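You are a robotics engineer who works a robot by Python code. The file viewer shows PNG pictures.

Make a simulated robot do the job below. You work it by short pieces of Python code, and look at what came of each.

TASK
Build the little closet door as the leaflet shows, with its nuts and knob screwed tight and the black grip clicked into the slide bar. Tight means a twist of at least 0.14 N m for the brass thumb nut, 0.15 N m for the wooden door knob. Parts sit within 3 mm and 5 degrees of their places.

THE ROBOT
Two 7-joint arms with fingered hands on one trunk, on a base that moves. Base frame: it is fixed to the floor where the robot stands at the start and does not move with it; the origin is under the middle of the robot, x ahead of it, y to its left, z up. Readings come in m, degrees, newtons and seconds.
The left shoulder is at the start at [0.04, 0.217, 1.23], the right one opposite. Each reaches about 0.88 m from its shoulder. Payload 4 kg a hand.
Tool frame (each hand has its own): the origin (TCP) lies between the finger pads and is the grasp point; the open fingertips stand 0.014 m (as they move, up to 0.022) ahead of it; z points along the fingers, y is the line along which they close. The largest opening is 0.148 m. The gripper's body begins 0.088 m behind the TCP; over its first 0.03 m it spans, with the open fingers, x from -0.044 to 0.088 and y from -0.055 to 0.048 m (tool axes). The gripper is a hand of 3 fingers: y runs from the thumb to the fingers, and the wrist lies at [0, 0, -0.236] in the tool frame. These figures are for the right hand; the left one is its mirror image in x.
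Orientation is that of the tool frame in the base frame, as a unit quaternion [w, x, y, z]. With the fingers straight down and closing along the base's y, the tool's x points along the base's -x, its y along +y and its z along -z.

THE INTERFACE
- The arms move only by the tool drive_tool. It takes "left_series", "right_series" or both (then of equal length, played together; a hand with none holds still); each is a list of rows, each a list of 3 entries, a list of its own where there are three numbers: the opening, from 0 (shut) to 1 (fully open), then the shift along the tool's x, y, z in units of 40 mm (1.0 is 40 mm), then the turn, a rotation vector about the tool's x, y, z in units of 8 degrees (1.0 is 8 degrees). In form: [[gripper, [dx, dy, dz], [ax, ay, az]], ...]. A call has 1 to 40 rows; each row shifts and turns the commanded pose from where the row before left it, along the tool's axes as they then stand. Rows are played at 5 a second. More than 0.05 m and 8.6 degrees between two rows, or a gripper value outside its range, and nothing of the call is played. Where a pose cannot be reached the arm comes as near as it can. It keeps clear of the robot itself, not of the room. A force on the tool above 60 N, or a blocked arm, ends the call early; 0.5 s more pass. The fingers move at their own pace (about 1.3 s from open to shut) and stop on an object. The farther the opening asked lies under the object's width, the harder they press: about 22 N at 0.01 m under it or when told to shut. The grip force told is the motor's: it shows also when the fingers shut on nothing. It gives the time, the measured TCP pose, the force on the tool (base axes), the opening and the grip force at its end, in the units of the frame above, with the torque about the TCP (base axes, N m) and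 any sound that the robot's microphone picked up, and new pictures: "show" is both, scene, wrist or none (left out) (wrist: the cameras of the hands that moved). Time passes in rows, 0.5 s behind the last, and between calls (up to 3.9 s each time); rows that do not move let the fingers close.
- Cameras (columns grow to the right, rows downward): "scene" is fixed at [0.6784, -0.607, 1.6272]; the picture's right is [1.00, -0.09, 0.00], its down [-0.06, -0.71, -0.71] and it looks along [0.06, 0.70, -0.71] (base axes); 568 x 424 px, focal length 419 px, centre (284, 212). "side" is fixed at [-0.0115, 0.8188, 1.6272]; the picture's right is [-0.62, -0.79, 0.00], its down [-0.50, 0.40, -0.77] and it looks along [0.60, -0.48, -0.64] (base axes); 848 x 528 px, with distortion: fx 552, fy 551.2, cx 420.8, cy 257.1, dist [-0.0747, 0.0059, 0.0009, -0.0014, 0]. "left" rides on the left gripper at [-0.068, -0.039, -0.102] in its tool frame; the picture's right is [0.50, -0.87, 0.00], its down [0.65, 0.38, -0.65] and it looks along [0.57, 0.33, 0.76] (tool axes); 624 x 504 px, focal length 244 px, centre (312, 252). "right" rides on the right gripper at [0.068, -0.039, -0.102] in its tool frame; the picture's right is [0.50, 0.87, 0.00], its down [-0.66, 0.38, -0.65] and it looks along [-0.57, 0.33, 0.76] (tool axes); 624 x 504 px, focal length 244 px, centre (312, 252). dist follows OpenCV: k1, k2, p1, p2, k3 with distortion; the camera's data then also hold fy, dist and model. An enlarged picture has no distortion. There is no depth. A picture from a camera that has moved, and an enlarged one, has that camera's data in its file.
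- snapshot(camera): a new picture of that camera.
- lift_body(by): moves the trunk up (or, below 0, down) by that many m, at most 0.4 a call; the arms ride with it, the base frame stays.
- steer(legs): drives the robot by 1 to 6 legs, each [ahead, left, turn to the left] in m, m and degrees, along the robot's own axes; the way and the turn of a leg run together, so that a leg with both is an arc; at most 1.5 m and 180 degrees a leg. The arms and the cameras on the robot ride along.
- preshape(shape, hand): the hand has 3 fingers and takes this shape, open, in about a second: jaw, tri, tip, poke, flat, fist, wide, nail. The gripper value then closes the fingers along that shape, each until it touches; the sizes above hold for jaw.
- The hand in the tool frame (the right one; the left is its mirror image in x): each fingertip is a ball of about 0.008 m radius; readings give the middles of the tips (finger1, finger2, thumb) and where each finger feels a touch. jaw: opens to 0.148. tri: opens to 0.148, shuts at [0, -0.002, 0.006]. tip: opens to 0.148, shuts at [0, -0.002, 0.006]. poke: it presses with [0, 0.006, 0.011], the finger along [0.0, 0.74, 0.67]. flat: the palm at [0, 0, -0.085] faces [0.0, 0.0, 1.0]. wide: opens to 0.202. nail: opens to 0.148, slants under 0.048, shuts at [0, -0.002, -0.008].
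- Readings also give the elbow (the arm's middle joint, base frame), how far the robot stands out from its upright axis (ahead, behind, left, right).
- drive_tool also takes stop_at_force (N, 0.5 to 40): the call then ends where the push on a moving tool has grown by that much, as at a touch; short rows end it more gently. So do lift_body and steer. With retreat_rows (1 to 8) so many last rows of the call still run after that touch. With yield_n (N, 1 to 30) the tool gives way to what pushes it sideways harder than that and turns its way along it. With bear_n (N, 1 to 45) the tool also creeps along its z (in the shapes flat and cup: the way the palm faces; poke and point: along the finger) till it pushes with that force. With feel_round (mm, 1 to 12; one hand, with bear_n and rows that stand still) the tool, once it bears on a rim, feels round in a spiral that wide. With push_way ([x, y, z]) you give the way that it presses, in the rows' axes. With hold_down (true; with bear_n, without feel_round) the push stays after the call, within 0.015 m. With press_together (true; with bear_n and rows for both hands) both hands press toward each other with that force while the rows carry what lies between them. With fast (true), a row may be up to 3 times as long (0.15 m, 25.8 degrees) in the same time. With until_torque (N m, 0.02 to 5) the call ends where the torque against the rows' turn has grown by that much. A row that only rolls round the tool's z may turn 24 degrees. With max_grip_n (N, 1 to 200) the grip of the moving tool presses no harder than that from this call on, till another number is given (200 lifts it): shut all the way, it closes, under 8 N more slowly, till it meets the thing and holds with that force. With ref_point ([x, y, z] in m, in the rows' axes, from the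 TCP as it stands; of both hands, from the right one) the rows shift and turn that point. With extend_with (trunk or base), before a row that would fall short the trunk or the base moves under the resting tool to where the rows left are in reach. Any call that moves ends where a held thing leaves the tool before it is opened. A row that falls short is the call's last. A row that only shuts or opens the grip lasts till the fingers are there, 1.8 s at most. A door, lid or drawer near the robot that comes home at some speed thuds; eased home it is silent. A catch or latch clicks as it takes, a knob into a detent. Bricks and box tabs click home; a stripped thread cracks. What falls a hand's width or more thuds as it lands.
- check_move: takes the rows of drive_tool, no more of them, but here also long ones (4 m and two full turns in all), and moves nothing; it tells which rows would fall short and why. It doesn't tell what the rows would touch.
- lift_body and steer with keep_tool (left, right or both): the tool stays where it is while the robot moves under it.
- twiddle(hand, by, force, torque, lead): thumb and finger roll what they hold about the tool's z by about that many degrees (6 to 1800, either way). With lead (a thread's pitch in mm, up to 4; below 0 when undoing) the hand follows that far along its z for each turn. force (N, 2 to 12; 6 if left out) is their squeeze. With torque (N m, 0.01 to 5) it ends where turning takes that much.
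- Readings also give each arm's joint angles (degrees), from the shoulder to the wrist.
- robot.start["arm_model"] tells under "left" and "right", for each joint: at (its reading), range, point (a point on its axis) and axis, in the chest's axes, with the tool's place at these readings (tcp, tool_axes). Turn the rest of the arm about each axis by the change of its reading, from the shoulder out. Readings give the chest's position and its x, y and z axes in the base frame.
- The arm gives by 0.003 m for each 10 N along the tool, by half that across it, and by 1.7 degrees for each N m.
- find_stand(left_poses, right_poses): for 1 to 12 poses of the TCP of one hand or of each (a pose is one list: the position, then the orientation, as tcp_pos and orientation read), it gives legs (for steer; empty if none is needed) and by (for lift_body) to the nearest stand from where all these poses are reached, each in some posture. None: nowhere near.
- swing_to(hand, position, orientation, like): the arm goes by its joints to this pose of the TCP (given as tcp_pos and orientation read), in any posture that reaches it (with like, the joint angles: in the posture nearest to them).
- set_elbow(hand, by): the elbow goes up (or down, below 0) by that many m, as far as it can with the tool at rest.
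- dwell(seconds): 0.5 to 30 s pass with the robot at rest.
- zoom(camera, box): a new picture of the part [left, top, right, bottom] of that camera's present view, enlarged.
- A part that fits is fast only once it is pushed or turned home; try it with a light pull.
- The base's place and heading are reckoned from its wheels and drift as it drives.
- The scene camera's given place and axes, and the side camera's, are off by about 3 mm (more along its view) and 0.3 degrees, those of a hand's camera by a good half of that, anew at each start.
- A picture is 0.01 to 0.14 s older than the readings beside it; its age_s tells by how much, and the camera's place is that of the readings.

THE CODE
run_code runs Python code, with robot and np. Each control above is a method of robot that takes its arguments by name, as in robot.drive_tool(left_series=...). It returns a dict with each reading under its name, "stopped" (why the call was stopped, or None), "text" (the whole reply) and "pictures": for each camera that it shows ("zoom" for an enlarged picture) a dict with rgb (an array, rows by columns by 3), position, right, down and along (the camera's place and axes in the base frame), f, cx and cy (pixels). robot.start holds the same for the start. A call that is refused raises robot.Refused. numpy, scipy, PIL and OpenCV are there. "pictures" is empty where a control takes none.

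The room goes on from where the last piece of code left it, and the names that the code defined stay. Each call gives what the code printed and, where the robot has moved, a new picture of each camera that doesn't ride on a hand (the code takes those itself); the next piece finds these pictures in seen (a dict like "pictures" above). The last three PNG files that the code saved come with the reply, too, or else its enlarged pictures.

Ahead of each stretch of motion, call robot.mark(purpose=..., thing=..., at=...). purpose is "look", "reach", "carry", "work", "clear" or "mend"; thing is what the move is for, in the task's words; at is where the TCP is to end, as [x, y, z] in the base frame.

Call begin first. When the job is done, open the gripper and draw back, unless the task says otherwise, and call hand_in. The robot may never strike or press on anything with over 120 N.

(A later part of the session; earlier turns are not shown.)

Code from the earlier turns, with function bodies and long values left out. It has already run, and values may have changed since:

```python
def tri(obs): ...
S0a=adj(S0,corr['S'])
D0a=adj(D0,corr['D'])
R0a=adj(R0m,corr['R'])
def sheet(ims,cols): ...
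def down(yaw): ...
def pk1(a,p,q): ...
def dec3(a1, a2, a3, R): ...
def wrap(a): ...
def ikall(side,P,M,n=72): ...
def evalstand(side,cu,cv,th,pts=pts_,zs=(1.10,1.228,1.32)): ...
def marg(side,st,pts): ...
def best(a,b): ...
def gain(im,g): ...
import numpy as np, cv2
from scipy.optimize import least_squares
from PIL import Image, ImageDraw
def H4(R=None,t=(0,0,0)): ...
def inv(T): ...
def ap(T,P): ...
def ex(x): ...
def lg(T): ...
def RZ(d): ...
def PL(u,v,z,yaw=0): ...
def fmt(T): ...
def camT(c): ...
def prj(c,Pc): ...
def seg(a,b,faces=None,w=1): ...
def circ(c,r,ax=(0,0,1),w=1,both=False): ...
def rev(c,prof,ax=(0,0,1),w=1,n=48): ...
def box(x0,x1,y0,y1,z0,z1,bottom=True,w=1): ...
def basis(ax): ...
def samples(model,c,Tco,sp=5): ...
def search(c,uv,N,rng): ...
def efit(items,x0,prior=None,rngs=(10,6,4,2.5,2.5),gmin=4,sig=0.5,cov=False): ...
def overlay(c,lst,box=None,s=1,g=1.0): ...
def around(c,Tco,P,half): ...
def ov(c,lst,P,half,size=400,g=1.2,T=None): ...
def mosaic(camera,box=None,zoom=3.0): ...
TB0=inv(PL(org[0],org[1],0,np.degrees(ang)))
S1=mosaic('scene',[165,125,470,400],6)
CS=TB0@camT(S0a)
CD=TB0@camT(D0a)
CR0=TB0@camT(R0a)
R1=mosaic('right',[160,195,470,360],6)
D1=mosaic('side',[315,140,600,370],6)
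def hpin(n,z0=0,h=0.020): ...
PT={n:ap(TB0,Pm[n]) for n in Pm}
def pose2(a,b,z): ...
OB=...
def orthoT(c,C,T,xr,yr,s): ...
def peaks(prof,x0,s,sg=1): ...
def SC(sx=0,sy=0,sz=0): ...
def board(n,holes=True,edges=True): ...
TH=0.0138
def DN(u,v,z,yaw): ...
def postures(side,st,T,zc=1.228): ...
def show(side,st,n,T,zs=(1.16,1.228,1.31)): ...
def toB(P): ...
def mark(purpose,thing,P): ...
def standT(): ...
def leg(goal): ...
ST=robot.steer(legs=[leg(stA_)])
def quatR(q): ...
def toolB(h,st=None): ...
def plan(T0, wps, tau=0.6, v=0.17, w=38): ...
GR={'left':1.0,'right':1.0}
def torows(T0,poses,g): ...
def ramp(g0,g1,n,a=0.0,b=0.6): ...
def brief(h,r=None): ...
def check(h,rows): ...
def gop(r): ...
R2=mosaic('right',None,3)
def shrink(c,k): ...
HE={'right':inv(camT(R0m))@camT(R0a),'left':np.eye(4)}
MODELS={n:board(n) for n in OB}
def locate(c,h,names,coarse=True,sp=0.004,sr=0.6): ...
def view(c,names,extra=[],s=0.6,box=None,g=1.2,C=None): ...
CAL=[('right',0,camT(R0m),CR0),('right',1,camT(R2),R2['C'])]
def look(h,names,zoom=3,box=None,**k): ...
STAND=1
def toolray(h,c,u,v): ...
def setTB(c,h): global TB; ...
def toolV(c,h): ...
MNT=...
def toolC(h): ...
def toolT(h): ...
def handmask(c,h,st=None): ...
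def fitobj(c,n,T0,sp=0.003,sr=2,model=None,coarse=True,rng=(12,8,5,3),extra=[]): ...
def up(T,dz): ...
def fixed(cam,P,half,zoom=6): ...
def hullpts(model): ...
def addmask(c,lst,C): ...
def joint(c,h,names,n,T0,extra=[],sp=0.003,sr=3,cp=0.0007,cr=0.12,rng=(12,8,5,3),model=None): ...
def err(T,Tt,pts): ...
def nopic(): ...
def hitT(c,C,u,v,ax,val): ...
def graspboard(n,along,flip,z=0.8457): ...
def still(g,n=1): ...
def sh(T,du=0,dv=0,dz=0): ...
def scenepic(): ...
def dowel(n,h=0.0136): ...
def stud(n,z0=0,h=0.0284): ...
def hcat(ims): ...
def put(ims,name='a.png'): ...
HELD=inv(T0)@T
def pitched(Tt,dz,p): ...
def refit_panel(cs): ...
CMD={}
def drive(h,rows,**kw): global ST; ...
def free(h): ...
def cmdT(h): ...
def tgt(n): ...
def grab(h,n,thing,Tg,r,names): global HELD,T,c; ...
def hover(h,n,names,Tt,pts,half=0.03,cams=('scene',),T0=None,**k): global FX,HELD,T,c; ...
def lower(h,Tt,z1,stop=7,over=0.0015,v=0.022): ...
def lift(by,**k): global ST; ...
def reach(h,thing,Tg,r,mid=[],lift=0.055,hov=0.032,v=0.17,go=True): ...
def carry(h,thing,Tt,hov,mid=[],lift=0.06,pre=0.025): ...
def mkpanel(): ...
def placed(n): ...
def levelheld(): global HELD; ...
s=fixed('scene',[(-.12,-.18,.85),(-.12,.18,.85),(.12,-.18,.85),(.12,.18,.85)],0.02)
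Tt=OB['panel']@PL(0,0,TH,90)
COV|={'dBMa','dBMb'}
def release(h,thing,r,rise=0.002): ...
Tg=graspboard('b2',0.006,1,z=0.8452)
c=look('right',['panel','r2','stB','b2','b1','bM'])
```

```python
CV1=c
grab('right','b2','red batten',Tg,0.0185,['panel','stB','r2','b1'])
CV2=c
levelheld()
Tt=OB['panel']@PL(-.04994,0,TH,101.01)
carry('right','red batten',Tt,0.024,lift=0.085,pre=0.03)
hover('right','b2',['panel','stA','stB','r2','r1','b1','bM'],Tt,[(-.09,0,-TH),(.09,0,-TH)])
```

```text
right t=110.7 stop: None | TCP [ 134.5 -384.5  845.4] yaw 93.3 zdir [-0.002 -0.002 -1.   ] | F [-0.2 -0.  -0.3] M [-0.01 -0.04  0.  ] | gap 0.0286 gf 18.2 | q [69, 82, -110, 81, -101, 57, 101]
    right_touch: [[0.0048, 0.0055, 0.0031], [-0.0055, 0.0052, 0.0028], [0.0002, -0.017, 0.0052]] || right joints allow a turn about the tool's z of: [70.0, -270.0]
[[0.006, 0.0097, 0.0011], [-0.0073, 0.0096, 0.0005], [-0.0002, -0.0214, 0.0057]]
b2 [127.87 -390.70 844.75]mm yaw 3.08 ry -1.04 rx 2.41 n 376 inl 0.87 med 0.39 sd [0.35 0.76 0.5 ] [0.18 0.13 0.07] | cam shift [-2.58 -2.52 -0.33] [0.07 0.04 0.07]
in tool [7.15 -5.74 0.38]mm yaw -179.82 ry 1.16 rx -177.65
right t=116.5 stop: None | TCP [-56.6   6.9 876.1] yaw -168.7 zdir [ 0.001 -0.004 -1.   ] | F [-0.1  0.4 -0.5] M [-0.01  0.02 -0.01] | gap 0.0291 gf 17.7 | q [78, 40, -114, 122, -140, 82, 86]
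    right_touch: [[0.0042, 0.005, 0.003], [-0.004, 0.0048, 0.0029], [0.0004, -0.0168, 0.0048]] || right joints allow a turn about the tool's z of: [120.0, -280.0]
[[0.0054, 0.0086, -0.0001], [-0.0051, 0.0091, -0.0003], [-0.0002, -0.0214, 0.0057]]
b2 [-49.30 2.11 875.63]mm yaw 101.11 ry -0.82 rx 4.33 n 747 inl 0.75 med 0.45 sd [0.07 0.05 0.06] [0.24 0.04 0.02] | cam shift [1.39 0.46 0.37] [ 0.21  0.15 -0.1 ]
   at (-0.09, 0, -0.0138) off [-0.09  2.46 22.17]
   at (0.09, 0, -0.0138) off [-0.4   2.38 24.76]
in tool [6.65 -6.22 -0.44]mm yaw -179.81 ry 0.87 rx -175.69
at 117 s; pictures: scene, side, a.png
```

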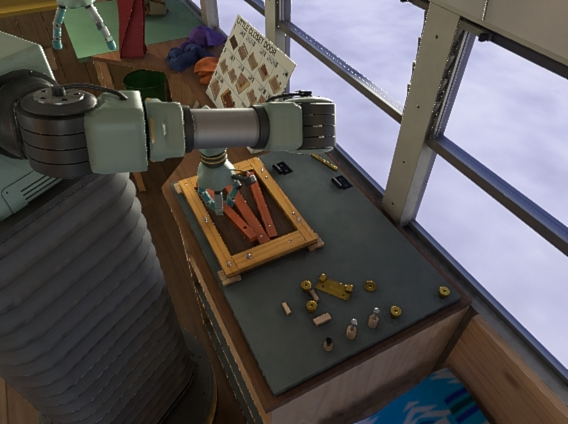

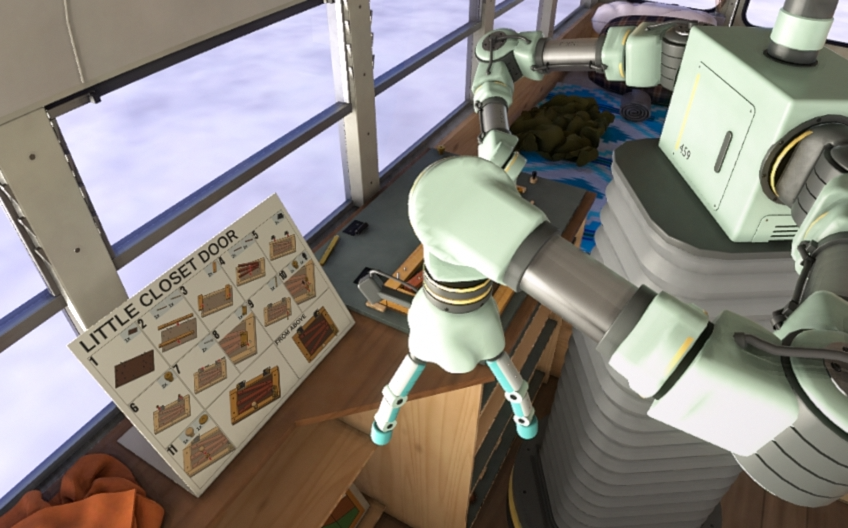

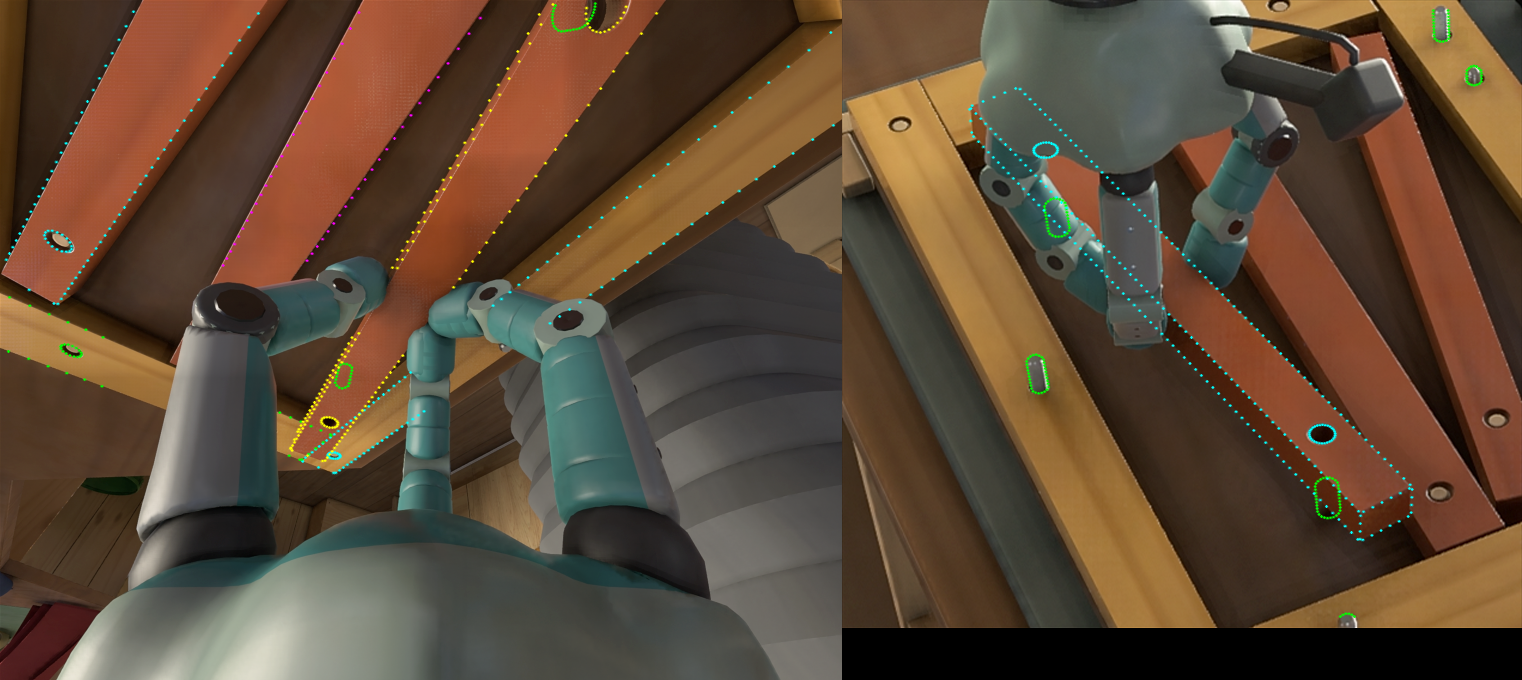

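```python
CAL.append(('right',1,camT(c),c['C']))
lower('right',Tt,0.0165,over=0.001)
hover('right','b2',['panel','stA','stB','r2','r1','b1','bM'],Tt,[(-.09,0,-TH),(.09,0,-TH)],T0=Tt,rng=None)
def handeye(h,stands):
    D=[q for q in CAL if q[0]==h and q[1] in stands]; ss=sorted(set(q[1] for q in D))
    HE0=HE[h]; TBs={s_:[q[3]@inv(q[2]@HE0) for q in D if q[1]==s_][-1] for s_ in ss}
    def res(x):
        r=[]
        for _,s_,G,C in D:
            k_=ss.index(s_); e=lg(inv(C)@TBs[s_]@ex(x[6+6*k_:12+6*k_])@G@HE0@ex(x[:6])); r+=list(e[:3]/0.0005)+list(e[3:]/np.radians(0.1))
        dz=(MNT[h]@HE0@ex(x[:6]))[2,3]-(MNT[h]@HE0)[2,3]
        return np.r_[r,x[:3]/0.003,x[3:6]/np.radians(0.3),dz/0.0002]
    so=least_squares(res,np.zeros(6+6*len(ss)),loss='soft_l1'); x=so.x
    print(np.round(so.fun[:-7].reshape(-1,6)*[.5,.5,.5,.1,.1,.1],2))
    X=HE0@ex(x[:6]); print('mount',fmt(MNT[h]@HE0),'->',fmt(MNT[h]@X)); T_=[TBs[s_]@ex(x[6+6*k_:12+6*k_]) for k_,s_ in enumerate(ss)]; print([fmt(t) for t in T_]); return X,T_
X,T_=handeye('right',[1])
```

```text
right t=118.5 stop: None | TCP [-56.7   4.3 852.1] yaw -168.7 zdir [ 0.081 -0.001 -0.997] | F [-0.5 -0.5  0.4] M [-0.01  0.04  0.01] | gap 0.0291 gf 17.6 | q [75, 38, -116, 122, -149, 83, 90]
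    right_touch: [[0.0037, 0.0046, 0.0034], [-0.0042, 0.0052, 0.0032], [-0.0007, -0.0168, 0.0051]] || right joints allow a turn about the tool's z of: [100.0, -290.0]
[[0.0054, 0.0086, -0.0001], [-0.0051, 0.0091, -0.0003], [-0.0002, -0.0214, 0.0057]]
b2 [-49.68 -0.29 851.97]mm yaw 100.98 ry -0.08 rx 0.13 n 679 inl 0.84 med 0.28 sd [0.06 0.04 0.05] [0.15 0.04 0.02] | cam shift [ 0.11 -0.49 -0.56] [0.09 0.13 0.06]
   at (-0.09, 0, -0.0138) off [ 0.35  0.04 -0.36]
   at (0.09, 0, -0.0138) off [ 0.44  0.06 -0.1 ]
in tool [6.68 -6.07 -0.17]mm yaw -179.71 ry 0.95 rx -175.42
[[-1.03  0.39 -0.23 -0.05 -0.01 -0.02]
 [-0.11 -0.04 -0.59 -0.05  0.   -0.  ]
 [ 0.27 -0.23 -0.14  0.05 -0.11 -0.01]
 [-0.08  0.8   0.3   0.02  0.04  0.03]
 [-1.41 -0.22  0.36  0.01  0.06  0.1 ]
 [ 0.38 -0.16 -0.04  0.05 -0.03 -0.03]
 [ 0.85 -0.25 -0.2  -0.17 -0.05 -0.04]
 [-0.17  0.02  0.15 -0.18 -0.08 -0.12]
 [-0.1   0.27 -0.18  0.09  0.09  0.1 ]
 [ 0.76 -0.16  0.87  0.17  0.05 -0.  ]]
mount [68.25 -38.28 -105.20]mm yaw 59.98 ry 0.07 rx -40.89 -> [68.50 -39.57 -105.20]mm yaw 59.89 ry 0.13 rx -41.00
['[-658.58 84.02 -3.40]mm yaw -22.91 ry -0.04 rx 0.04']
at 118 s; pictures: scene, side, a.png
```

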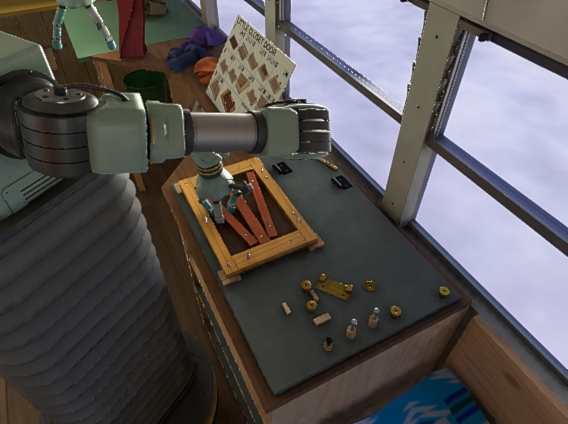

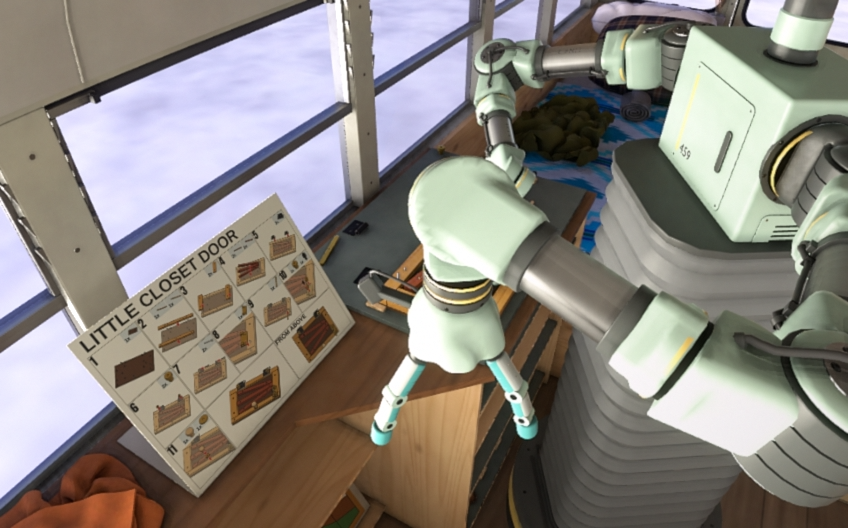

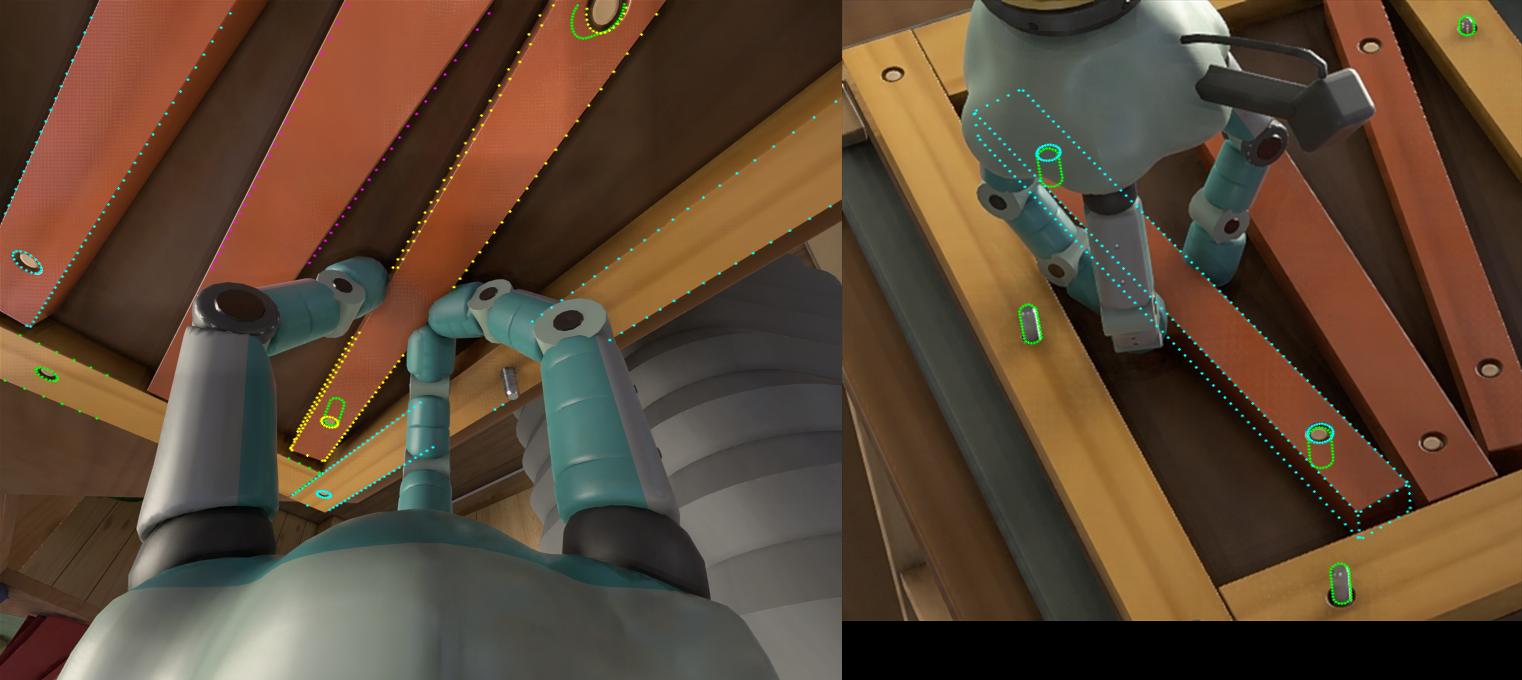

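```python
HE['right']=X; TB=T_[0]; free('right')
OB['b2']=Tt.copy(); COV|={'dB1a','dB1b'}; mkpanel(); placed('b2')
S1['C']=CS; D1['C']=CD; R1['C']=CR0
def cropT(c,P,half,size=400,g=1.0,lst=[]):
    b=around(c,inv(c['C']),P,half); return overlay(c,[(m,inv(c['C'])@T) for m,T in lst],b,size/(b[2]-b[0])+1e-9,g)
hh=dict(h1a=((702,241),(277,809),(1458,778)),h1b=((735,274),(316,761),(1392,777)),h2a=((1060,324),(211,527),(1111,897)),h2b=((1094,361),(250,490),(1051,894)),bar=((960,217),(92,633),(1282,914)))
for n,(a,b,cc) in hh.items():
    P,r=tri([(S0a,np.array(a)+.5),(D0a,np.array(b)*2228/2125+.5),(R0a,np.array(cc)+.5)]); PT[n]=ap(TB0,P); print(n,np.round(PT[n]*1000,1),r)
P1=(PT['h1a']+PT['h1b'])/2-[0.005,0,0]; P2=(PT['h2a']+PT['h2b'])/2-[0.005,0,0]
put(sheet([cropT(q,P,0.036,400,2.2) for P in (P1,P2) for q in (S1,D1,R1,R2)],4))
```

```text
h1a [180.5 134.7 833.3] [0.1  0.2  0.13]
h1b [182.9 104.4 833.4] [0.06 0.05 0.02]
h2a [304.    0.5 833.2] [0.37 0.21 0.36]
h2b [304.2 -29.6 833.2] [0.23 0.13 0.27]
bar [300.9  87.3 838.2] [0.17 0.1  0.21]
at 118 s; pictures: a.png
```

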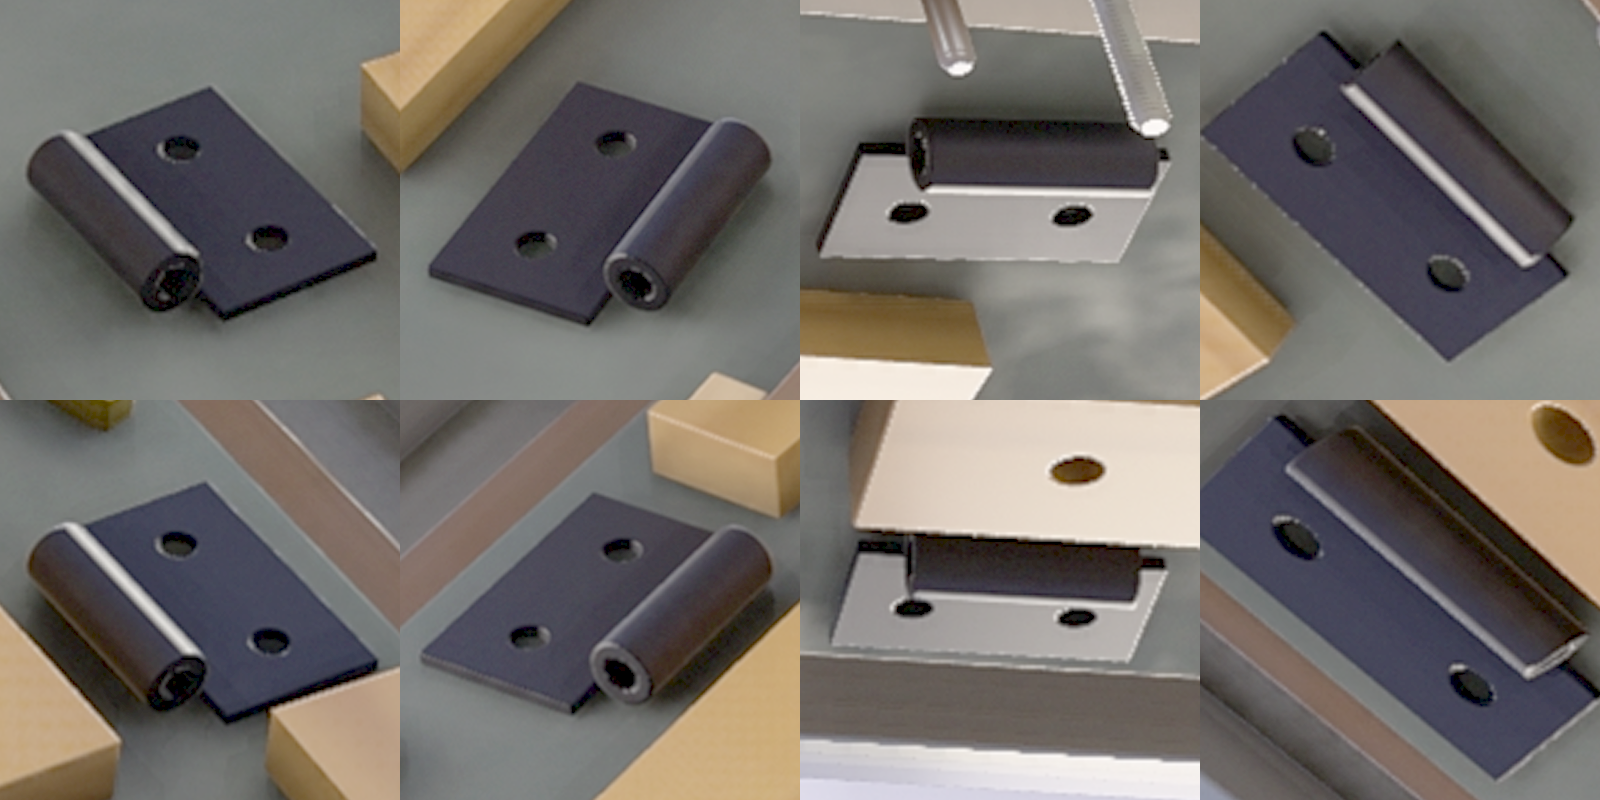

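```python
for n,a,b in (('h1','h1b','h1a'),('h2','h2b','h2a')): OB[n]=pose2(a,b,0.8302)
plate=box(-.027,.027,-.015,.015,0,0.003,bottom=True); holes=[circ((x_,0,0.003),0.0035,w=2) for x_ in (-.015,.015)]
tube=[rev((0,0,0),[(0.0060,-.022),(0.0065,-.0215),(0.0065,.0215),(0.0060,.022)],ax=(1,0,0),n=36)]
bore=[circ((.022,0,0),0.0038,ax=(1,0,0)),circ((-.022,0,0),0.0038,ax=(-1,0,0))]
R2['C']=R2['C']; views=[S1,D1,R1,R2]
for n in ('h1','h2'):
    it=[]
    for q in views:
        B=lambda x,q=q: inv(q['C'])@OB[n]@PL(x[0],x[1],0,np.degrees(x[2]))
        it+=[(q,holes,B),(q,plate,lambda x,B=B: B(x)@PL(0,x[3],0)@SC(x[4],x[5],0)),(q,tube,lambda x,B=B: B(x)@PL(x[6],0.021+x[7],0.007+x[8])@SC(x[9],x[10],x[10])),
             (q,bore,lambda x,B=B: B(x)@PL(x[6],0.021+x[7],0.007+x[8])@SC(x[9],x[11],x[11]))]
    x_,info=efit(it,np.zeros(12),lambda x: x/np.array([.001,.001,.02,.002,.1,.1,.002,.003,.002,.1,.1,.2]),(8,6,4,3,2.5,2.5),gmin=2.5)
    OB[n]=OB[n]@PL(x_[0],x_[1],0,np.degrees(x_[2]))
    print(n,fmt(OB[n]),'plate y0',x_[3]*1e3,54*(1+x_[4]),30*(1+x_[5]),'tube',x_[6]*1e3,21+x_[7]*1e3,7+x_[8]*1e3,44*(1+x_[9]),13*(1+x_[10]),7.6*(1+x_[11]),info['inl'])
ims=[]
for q in views:
    B=OB[n]; K=B@PL(x_[6],0.021+x_[7],0.007+x_[8])
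    ims.append(cropT(q,P2,0.036,400,2.2,[(holes,B),(plate,B@PL(0,x_[3],0)@SC(x_[4],x_[5],0)),(tube,K@SC(x_[9],x_[10],x_[10])),(bore,K@SC(x_[9],x_[11],x_[11]))]))
put(ims)
```

```text
h1 [181.65 119.77 830.20]mm yaw 94.86 ry 0.00 rx 0.00 plate y0 -0.45974092591172677 55.82951049252377 28.084841697523753 tube 0.2567053769722102 22.90583130695304 6.167982144743751 40.16317771522537 12.860752197708786 8.289271516420035 0.84
h2 [304.07 -14.41 830.20]mm yaw 90.62 ry 0.00 rx 0.00 plate y0 -0.5422981631470599 55.85117051560662 27.963814592273533 tube -0.04622882321318176 22.90192691134383 5.958889417099848 39.94235360132601 13.424442009550445 6.25033256763502 0.77
at 118 s; pictures: a.png
```

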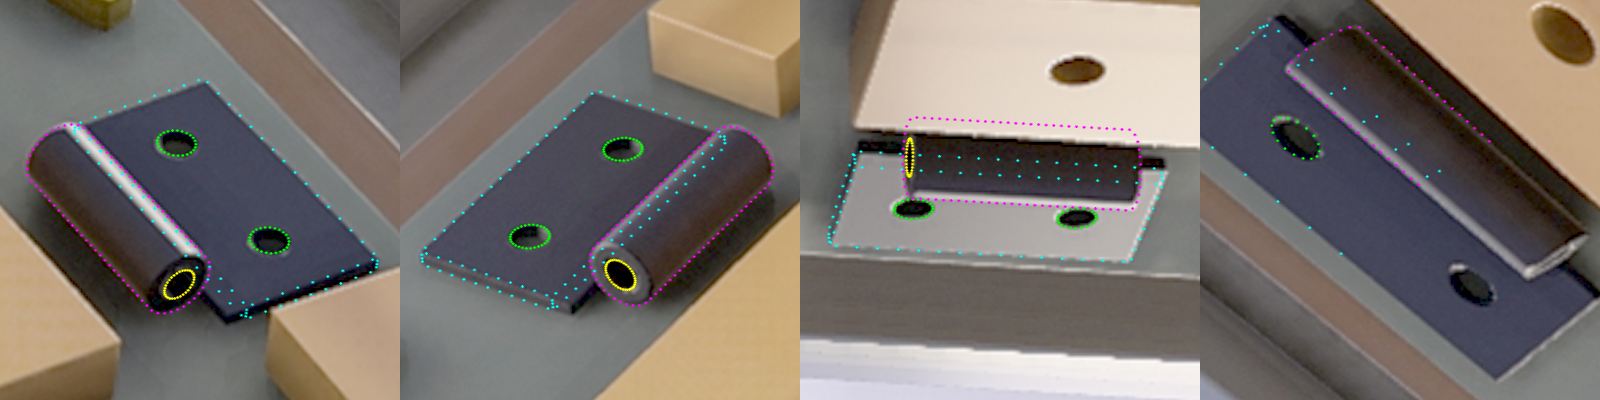

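```python
KY,KZ,KR=0.0229,0.0063,0.0064
def hingemodel(bottom=True):
    return box(-.028,.028,-.0145,.0175,0,0.003,bottom=bottom)+[circ((x_,0,0.003),0.0035,w=2) for x_ in (-.015,.015)]+[rev((0,KY,KZ),[(KR-.0005,-.020),(KR,-.0195),(KR,.0195),(KR-.0005,.020)],ax=(1,0,0),n=36)]
MODELS['h1']=MODELS['h2']=hingemodel()
st1=standT(); st2=np.array([-0.457,-0.10,41.]); print(st1)
for n,p in dict(h1=(0.16,0.12,185),h1t=(0.13,0.095,0),h2=(0.283,-0.015,180),h2t=(0.13,-0.095,0),n4=(0.289,-0.44,180),n3=(0.163,-0.431,180),s1=(0.105,0.11,180),s2=(0.105,-0.11,180)).items():
    show('right',st2,n,DN(p[0],p[1],0.85,p[2]),zs=(1.2,))
Tf=DN(0.158,0.118,0.925,184.9)
Tnow=PL(st1[0],st1[1],0.10,st1[2])@inv(PL(st2[0],st2[1],0,st2[2]))@Tf; print(fmt(Tnow))
release('right','red batten',0.028)
T0=cmdT('right'); ps=plan(T0,[(up(T0,0.05),0.09),Tnow]); rows=torows(T0,ps,GR['right']); k=check('right',rows)
assert 'every row is in reach' in k['text']
mark('reach','hinge',(0.158,0.118,0.85)); drive('right',rows)
def steer(goal):
    global ST,STAND
    l=leg(goal); ST=robot.steer(legs=[l]); STAND+=1; brief('right'); print(l,standT())
    for h in list(CMD): free(h)
steer(st2); lift(-0.10)
def shape(h,sh_):
    global ST
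    ST=robot.preshape(shape=sh_,hand=h); GR[h]=1.0; brief(h); print(ST[h+'_fingertips'])
shape('right','nail')
c=look('right',['panel','r1','r2','stB','stA','b1','b2','bM','h1','h2'],sp=0.01,sr=1); setTB(c,'right'); print(fmt(toolV(c,'right')))
put([view(c,['panel','r1','r2','stB','stA','b1','b2','bM','h1','h2'],s=0.45)])
```

```text
[-0.4604 -0.0325 31.1904]
h1 46 [82, 29, -99, 63, -117, 91, 44]
h1t 45 [83, 35, -101, 77, -118, 89, -122]
h2 42 [82, 38, -102, 44, -108, 89, 21]
h2t 40 [84, 64, -103, 103, -122, 86, -123]
n4 43 [72, 78, -95, 45, -101, 85, -19]
n3 47 [65, 100, -93, 90, -106, 74, 10]
s1 44 [84, 33, -102, 80, -118, 88, 63]
s2 34 [85, 67, -106, 110, -124, 85, 61]
[182.74 77.52 1025.00]mm yaw -94.91 ry 0.00 rx -180.00
right t=119.4 stop: None | TCP [-57.3   3.7 852.2] yaw -168.9 zdir [ 0.082 -0.001 -0.997] | F [-0.8  0.5 -0.5] M [-0.02 -0.   -0.03] | gap 0.0371 gf 0.0 | q [75, 38, -116, 122, -149, 84, 90]
    right joints allow a turn about the tool's z of: [100.0, -290.0]
check: every row is in reach
right fingertips at the last pose, as now bent (base frame): [[0.771, 0.307, 1.025], [0.764, 0.328, 1.025], [0.804, 0.329, 1.02]]
right t=122.8 stop: None | TCP [ 183.9   75.8 1023.3] yaw 175.2 zdir [-0.004 -0.003 -1.   ] | F [-0.7  0.7 -0. ] M [0.02 0.   0.  ] | gap 0.0417 gf 0.0 | q [94, 32, -106, 70, -110, 94, 45]
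    right joints allow a turn about the tool's z of: [130.0, -210.0]
right t=124.7 stop: None | TCP [ 159.5  117.4 1023.1] yaw -175.0 zdir [-0.006 -0.007 -1.   ] | F [ 0.4  0.1 -0.3] M [-0.05 -0.02  0.02] | gap 0.0417 gf 0.0 | q [94, 32, -106, 70, -110, 94, 45]
[-0.037, -0.0566, 9.81] [-0.457  -0.0992 41.1904]
right t=126.6 stop: None | TCP [158.9 116.3 922.2] yaw -175.2 zdir [-0.004 -0.003 -1.   ] | F [-0.1 -0.3  0.2] M [ 0.01  0.02 -0.01] | gap 0.0417 gf 0.0 | q [94, 32, -106, 70, -110, 94, 45]
[0.258, -0.0844, 1.2036] [-0.374, 0.131]
right t=127.5 stop: None | TCP [159.8 115.3 922.5] yaw -175.2 zdir [-0.004 -0.003 -1.   ] | F [ 0.4 -0.2  0. ] M [-0.    0.02  0.02] | gap 0.1394 gf 0.1 | q [94, 32, -106, 70, -110, 94, 45]
[[0.0696, 0.0407, 0.0073], [-0.07, 0.04, 0.0075], [0.0007, -0.0795, 0.0077]]
locate: cam shift [-0.43 -0.61 -0.15] rot [0.05 0.1  0.07] n 610 inl 0.77 med 0.54 sd [0.13 0.18 0.11] [0.046 0.033 0.022]
TB [-660.07 82.22 -2.66]mm yaw -22.84 ry 0.00 rx 0.00
[158.17 116.43 921.81]mm yaw -85.18 ry -0.17 rx 179.75
at 128 s; pictures: scene, side, a.png
```

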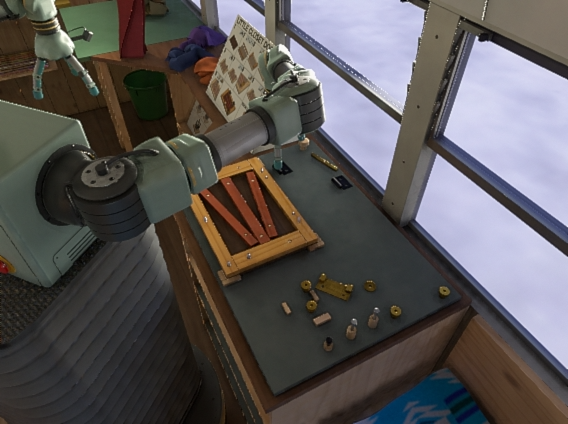

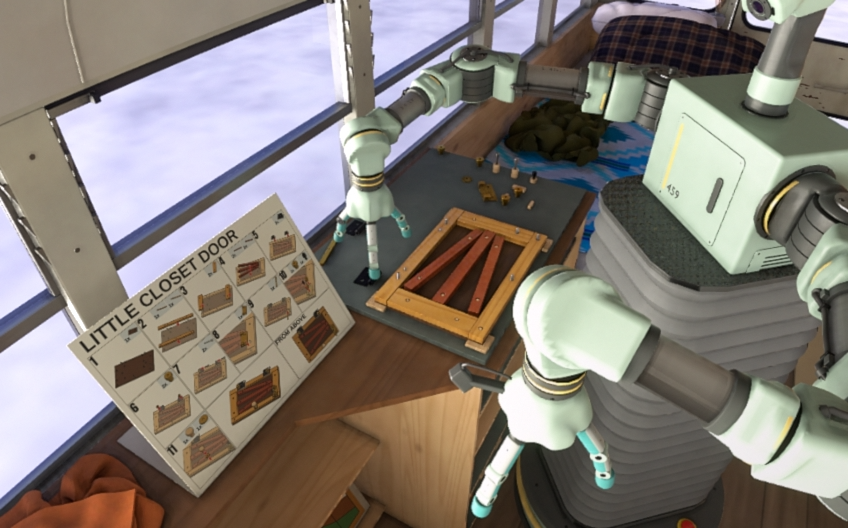

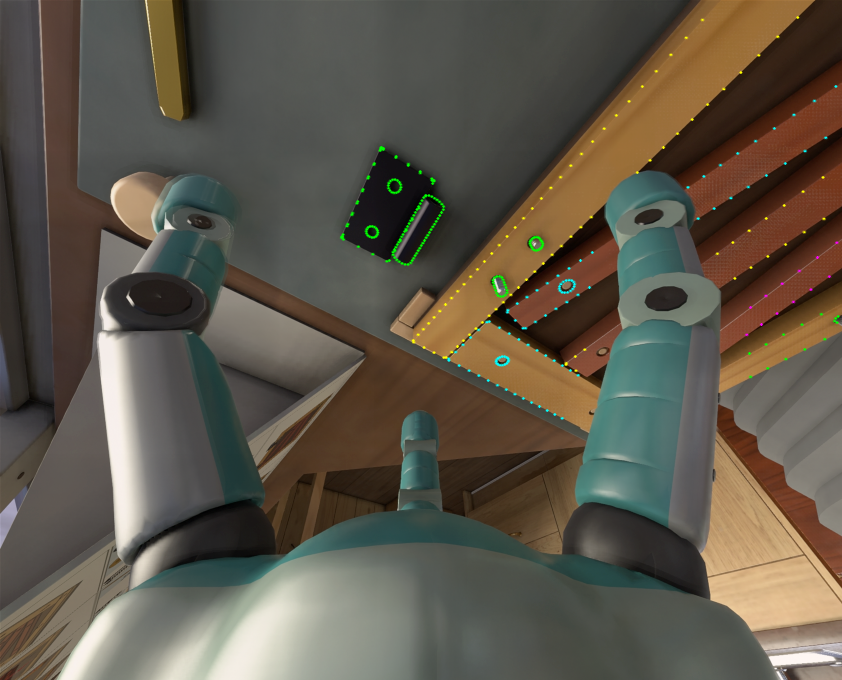

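```python
free('right'); T0=toolV(c,'right')
def hingegrasp(n,z,off=0.0045,tilt=0):
    return OB[n]@H4(np.diag([-1.,1,-1]),(0,KY,0))@ex([0,0,0,np.radians(tilt),0,0])@PL(0,off,-z)
Tg=hingegrasp('h1',0.035); print(fmt(Tg))
ps=plan(T0,[(Tg,0.06)],tau=0.4); drive('right',torows(T0,ps,ramp(1,0.032/0.148,len(ps),0,0.3))+still(0.032/0.148)); print(ST['right_fingertips'])
c=look('right',['panel','r1','stB','b1','h1'],coarse=False); print(fmt(toolV(c,'right')))
d=fixed('side',[Tg[:3,3]+[0,0,0.02]],0.06); s=fixed('scene',[Tg[:3,3]+[0,0,0.02]],0.06)
put([view(c,['h1'],s=1,box=(500,400,1400,1100),g=1.5),d['rgb'],s['rgb']])
```

```text
[154.35 117.45 865.20]mm yaw -85.14 ry 0.00 rx 180.00
right t=129.8 stop: None | TCP [153.2 117.  865.7] yaw -175.1 zdir [-0.005 -0.004 -1.   ] | F [-0.4  0.2 -0.4] M [0.02 0.   0.02] | gap 0.0325 gf 0.0 | q [87, 30, -105, 68, -112, 88, 47]
    right joints allow a turn about the tool's z of: [130.0, -220.0]
[[0.0221, 0.0125, -0.0077], [-0.021, 0.012, -0.0068], [-0.0001, -0.0253, -0.0063]]
locate: cam shift [0.25 3.4  0.79] rot [-0.75  0.08  0.65] n 269 inl 0.7 med 0.52 sd [0.22 0.16 0.13] [0.052 0.083 0.037]
[153.95 117.35 864.48]mm yaw -84.49 ry -1.10 rx 179.66
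at 130 s; pictures: scene, side
```

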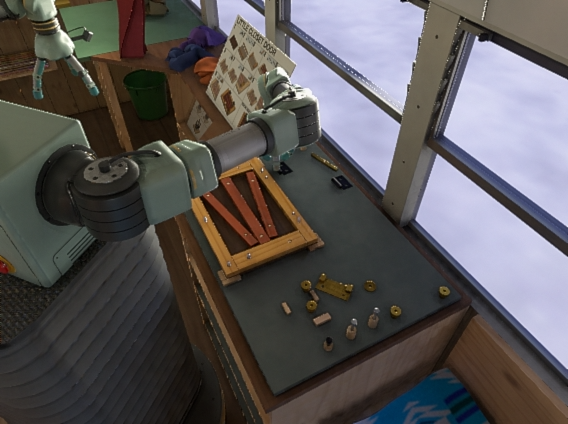

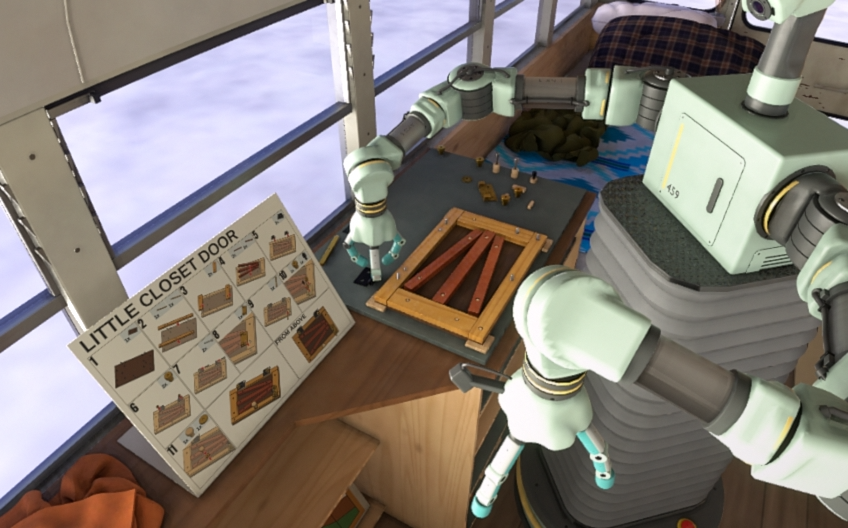

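```python
CAL.pop()
def put(ims,name='a.png',mx=1700):
    im=Image.fromarray(hcat(ims) if isinstance(ims,list) else ims)
    k_=min(1,mx/im.width,1200/im.height)
    if k_<1: im=im.resize((int(im.width*k_),int(im.height*k_)),Image.LANCZOS)
    im.save(name)
put([view(c,['h1'],s=1,box=(450,400,1450,1100),g=1.5),cropT(d,Tg[:3,3]+[0,0,0.005],0.055,700,1.4)])
```

```text
at 130 s; pictures: a.png
```

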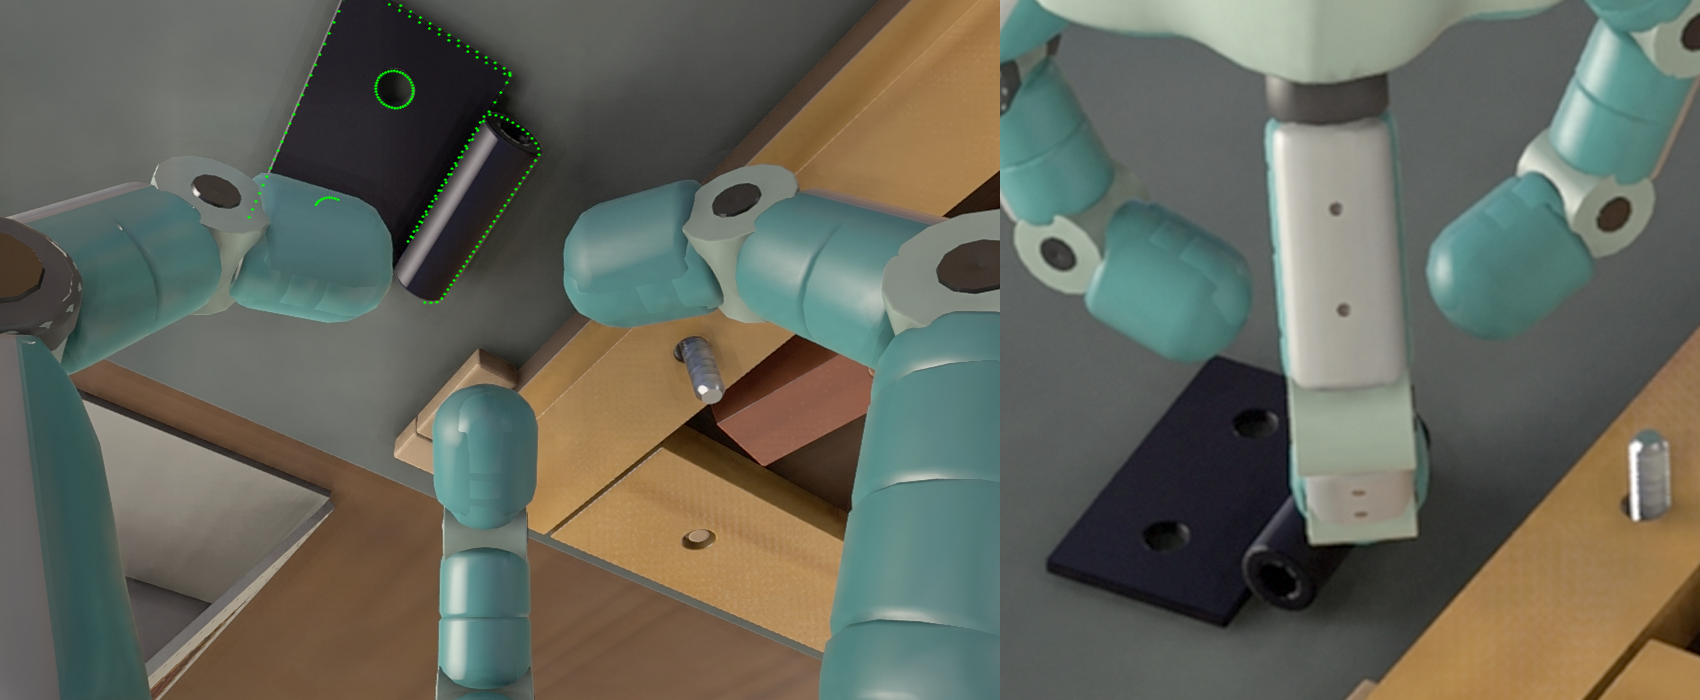

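```python
def look(h,names,zoom=3,box=None,sp=0.0008,sr=0.12,**k):
    c=mosaic(h,box,zoom); handmask(c,h)
    if names: locate(c,h,names,sp=sp,sr=sr,**k); CAL.append((h,STAND,camT(c),c['C']))
    return c
def handmask(c,h,st=None):
    st=st or ST; m=np.zeros(c['rgb'].shape[:2],np.uint8); Tc=inv(MNT[h]@HE[h]); d=np.random.RandomState(0).randn(200,3); d/=np.linalg.norm(d,axis=1)[:,None]
    for t in np.array(st[h+'_fingertips']):
        r=np.hypot(*t[:2]); e=np.r_[t[:2]/r,0]; z=np.array([0,0,1.])
        if st[h+'_shape']=='nail' and r<0.04: J=[t+0.002*e-0.001*z,e*(r+0.018)-0.018*z,e*(0.0655-0.12*max(0,0.045-r))-0.046*z,e*0.036-0.088*z]; rs=[0.0105,0.0125,0.0135,0.0125]
        else: J=[t-0.004*z,e*(0.74*r+0.0163)+(t[2]-0.0195)*z,e*(0.0655-0.12*max(0,0.066-r))-0.045*z,e*0.036-0.088*z]; rs=[0.0115,0.0125,0.0135,0.0125]
        for i in range(3):
            Q=np.vstack([ap(Tc,J[j]+d*rs[j]) for j in (i,i+1)]); Q=Q[Q[:,2]>0.012]
            cv2.fillConvexPoly(m,cv2.convexHull(np.clip(prj(c,Q),-9000,9000).astype(np.int32)),1)
    y=int(c['cy']+127*c['f']/244.1)
    if y<m.shape[0]: m[max(y,0):]=1
    c['mask']=m>0; return c
handmask(c,'right'); locate(c,'right',['panel','r1','stB','b1','h1'],sp=0.0008,sr=0.12,coarse=False)
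T0=toolV(c,'right'); print(fmt(T0))
Tg=OB['h1']@H4(np.diag([-1.,1,-1]),(0,KY+0.0048,0.0))@ex([0,0,0,np.radians(5),0,0]); print(fmt(Tg),Tg[:3,2])
mark('reach','hinge',Tg[:3,3])
drive('right',torows(T0,plan(T0,[(up(Tg,0.012),0.03),(up(Tg,-0.001),0.012)],tau=0.2,w=12),0.030/0.148),stop_at_force=2.5); print(ST['right_fingertips'])
c=look('right',['panel','r1','stB','b1','h1'],coarse=False); print(fmt(toolV(c,'right')))
d=fixed('side',[Tg[:3,3]+[0,0,0.02]],0.06)
put([view(c,['h1'],s=0.8,box=(450,500,1450,1200),g=1.5),cropT(d,Tg[:3,3]+[0,0,0.005],0.055,560,1.4)])
```

```text
locate: cam shift [-0.11  1.38 -0.17] rot [ 0.17  0.22 -0.05] n 387 inl 0.76 med 0.52 sd [0.16 0.11 0.08] [0.035 0.057 0.026]
[154.10 117.58 864.65]mm yaw -85.19 ry -0.18 rx 179.59
[154.05 117.42 830.20]mm yaw -85.14 ry 0.00 rx -175.00 [ 0.0868  0.0074 -0.9962]
right t=132.5 stop: stopped in row 11 (right hand): the force on the tool changed by as much as was asked; the commanded pose now lies on the row's line, as far along as the tool got | TCP [155.8 117.4 835.2] yaw -175.3 zdir [ 0.093  0.008 -0.996] | F [1.9 0.6 0.6] M [ 0.02  0.05 -0.11] | gap 0.0302 gf 0.0 | q [85, 31, -106, 72, -118, 82, 56]
    right_touch: [-, [-0.043, 0.032, -0.02], -] || right joints allow a turn about the tool's z of: [140.0, -230.0] || stopped in row 11 (right hand): the force on the tool changed by as much as was asked; the commanded pose now lies on the row's line, as far along as the tool got
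[[0.0194, 0.0123, -0.0097], [-0.0202, 0.0108, -0.0076], [-0.0003, -0.0225, -0.0084]]
locate: cam shift [ 0.16  0.35 -0.94] rot [0.07 0.15 0.03] n 349 inl 0.63 med 0.57 sd [0.13 0.11 0.08] [0.042 0.057 0.022]
[154.91 117.91 835.23]mm yaw -85.23 ry 0.09 rx -174.70
at 132 s; pictures: scene, side, a.png
```

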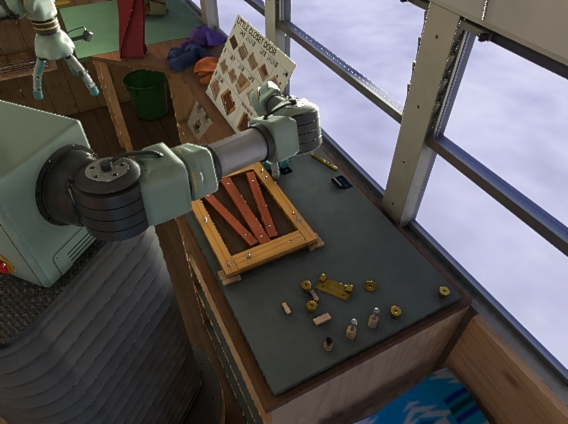

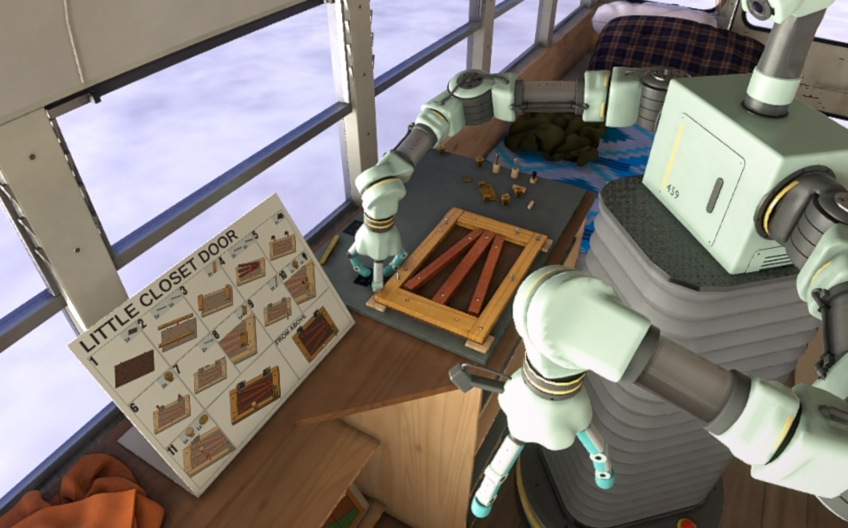

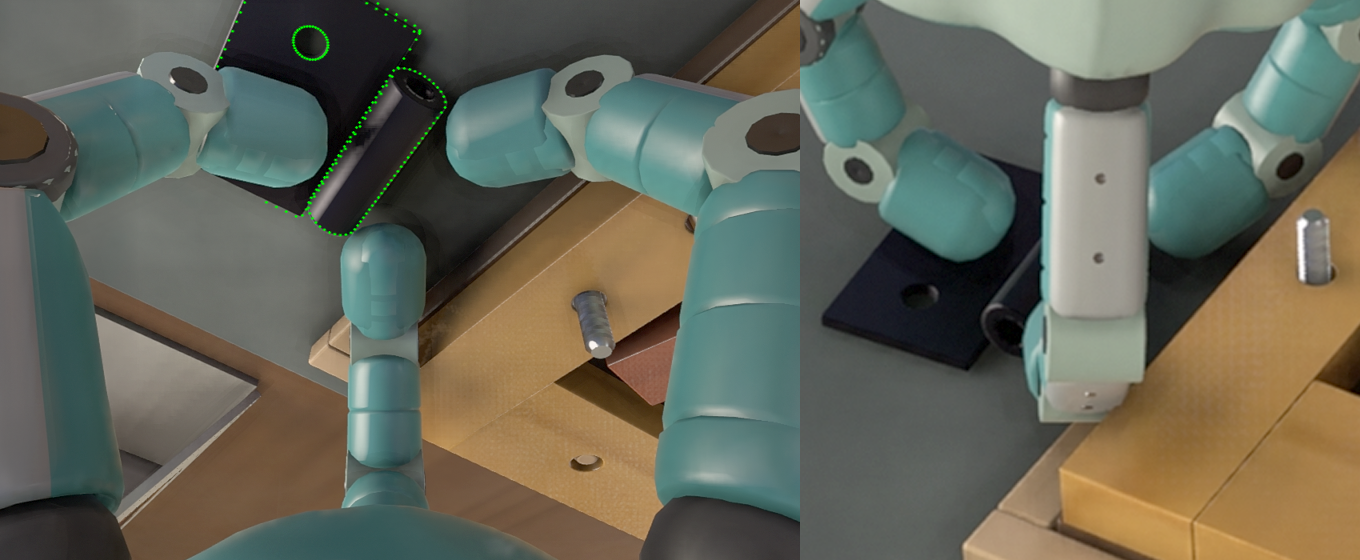

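```python
T0=toolV(c,'right')
Tg=OB['h1']@H4(np.diag([-1.,1,-1]),(0,KY+0.0030,0.0))@ex([0,0,0,0,0,np.radians(3)])@ex([0,0,0,np.radians(2.5),0,0]); print(fmt(Tg),Tg[:3,1],Tg[:3,2])
drive('right',torows(T0,plan(T0,[(up(Tg,0.005),0.01),(up(Tg,-0.002),0.008)],tau=0.2,w=8),0.030/0.148),stop_at_force=2.5); print(ST['right_fingertips'])
c=look('right',['panel','r1','stB','b1','h1'],coarse=False); print(fmt(toolV(c,'right')))
nopic()
```

```text
[155.85 117.57 830.20]mm yaw -88.14 ry 0.00 rx -177.50 [-0.9985 -0.0324 -0.0436] [ 0.0436  0.0014 -0.999 ]
right t=134.8 stop: stopped in row 8 (right hand): the force on the tool changed by as much as was asked; the commanded pose now lies on the row's line, as far along as the tool got | TCP [154.8 116.5 831.6] yaw -177.8 zdir [ 0.04   0.001 -0.999] | F [ 0.2 -0.7  1.2] M [0.06 0.02 0.01] | gap 0.0305 gf 0.0 | q [84, 30, -105, 68, -115, 84, 54]
    right_touch: [-, [-0.0348, 0.0213, -0.0063], -] || right joints allow a turn about the tool's z of: [140.0, -230.0] || stopped in row 8 (right hand): the force on the tool changed by as much as was asked; the commanded pose now lies on the row's line, as far along as the tool got
[[0.0194, 0.0123, -0.0097], [-0.0202, 0.0108, -0.0076], [-0.0003, -0.0225, -0.0084]]
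locate: cam shift [-0.49 -0.04 -1.39] rot [ 0.1   0.11 -0.02] n 327 inl 0.61 med 0.59 sd [0.13 0.11 0.09] [0.042 0.06  0.023]
[154.86 117.77 830.87]mm yaw -87.97 ry 0.01 rx -177.83
at 135 s; pictures: scene, side, z.png
```

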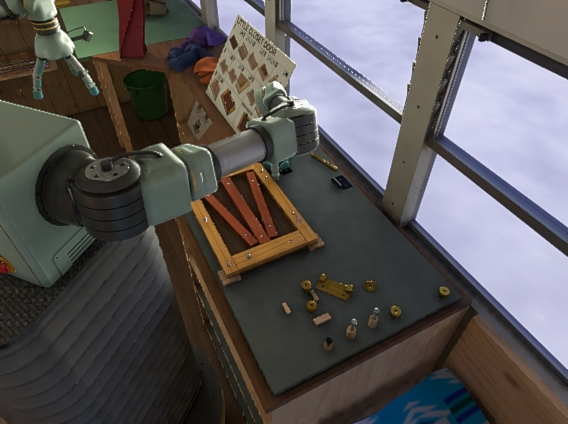

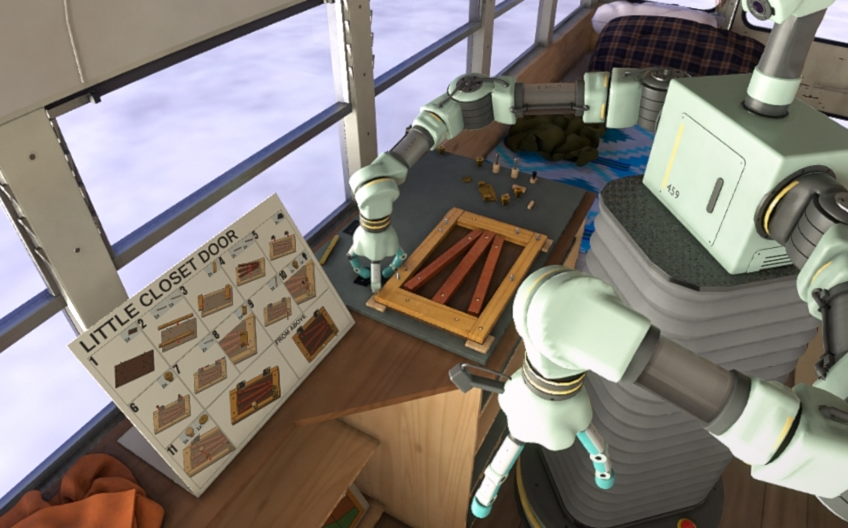

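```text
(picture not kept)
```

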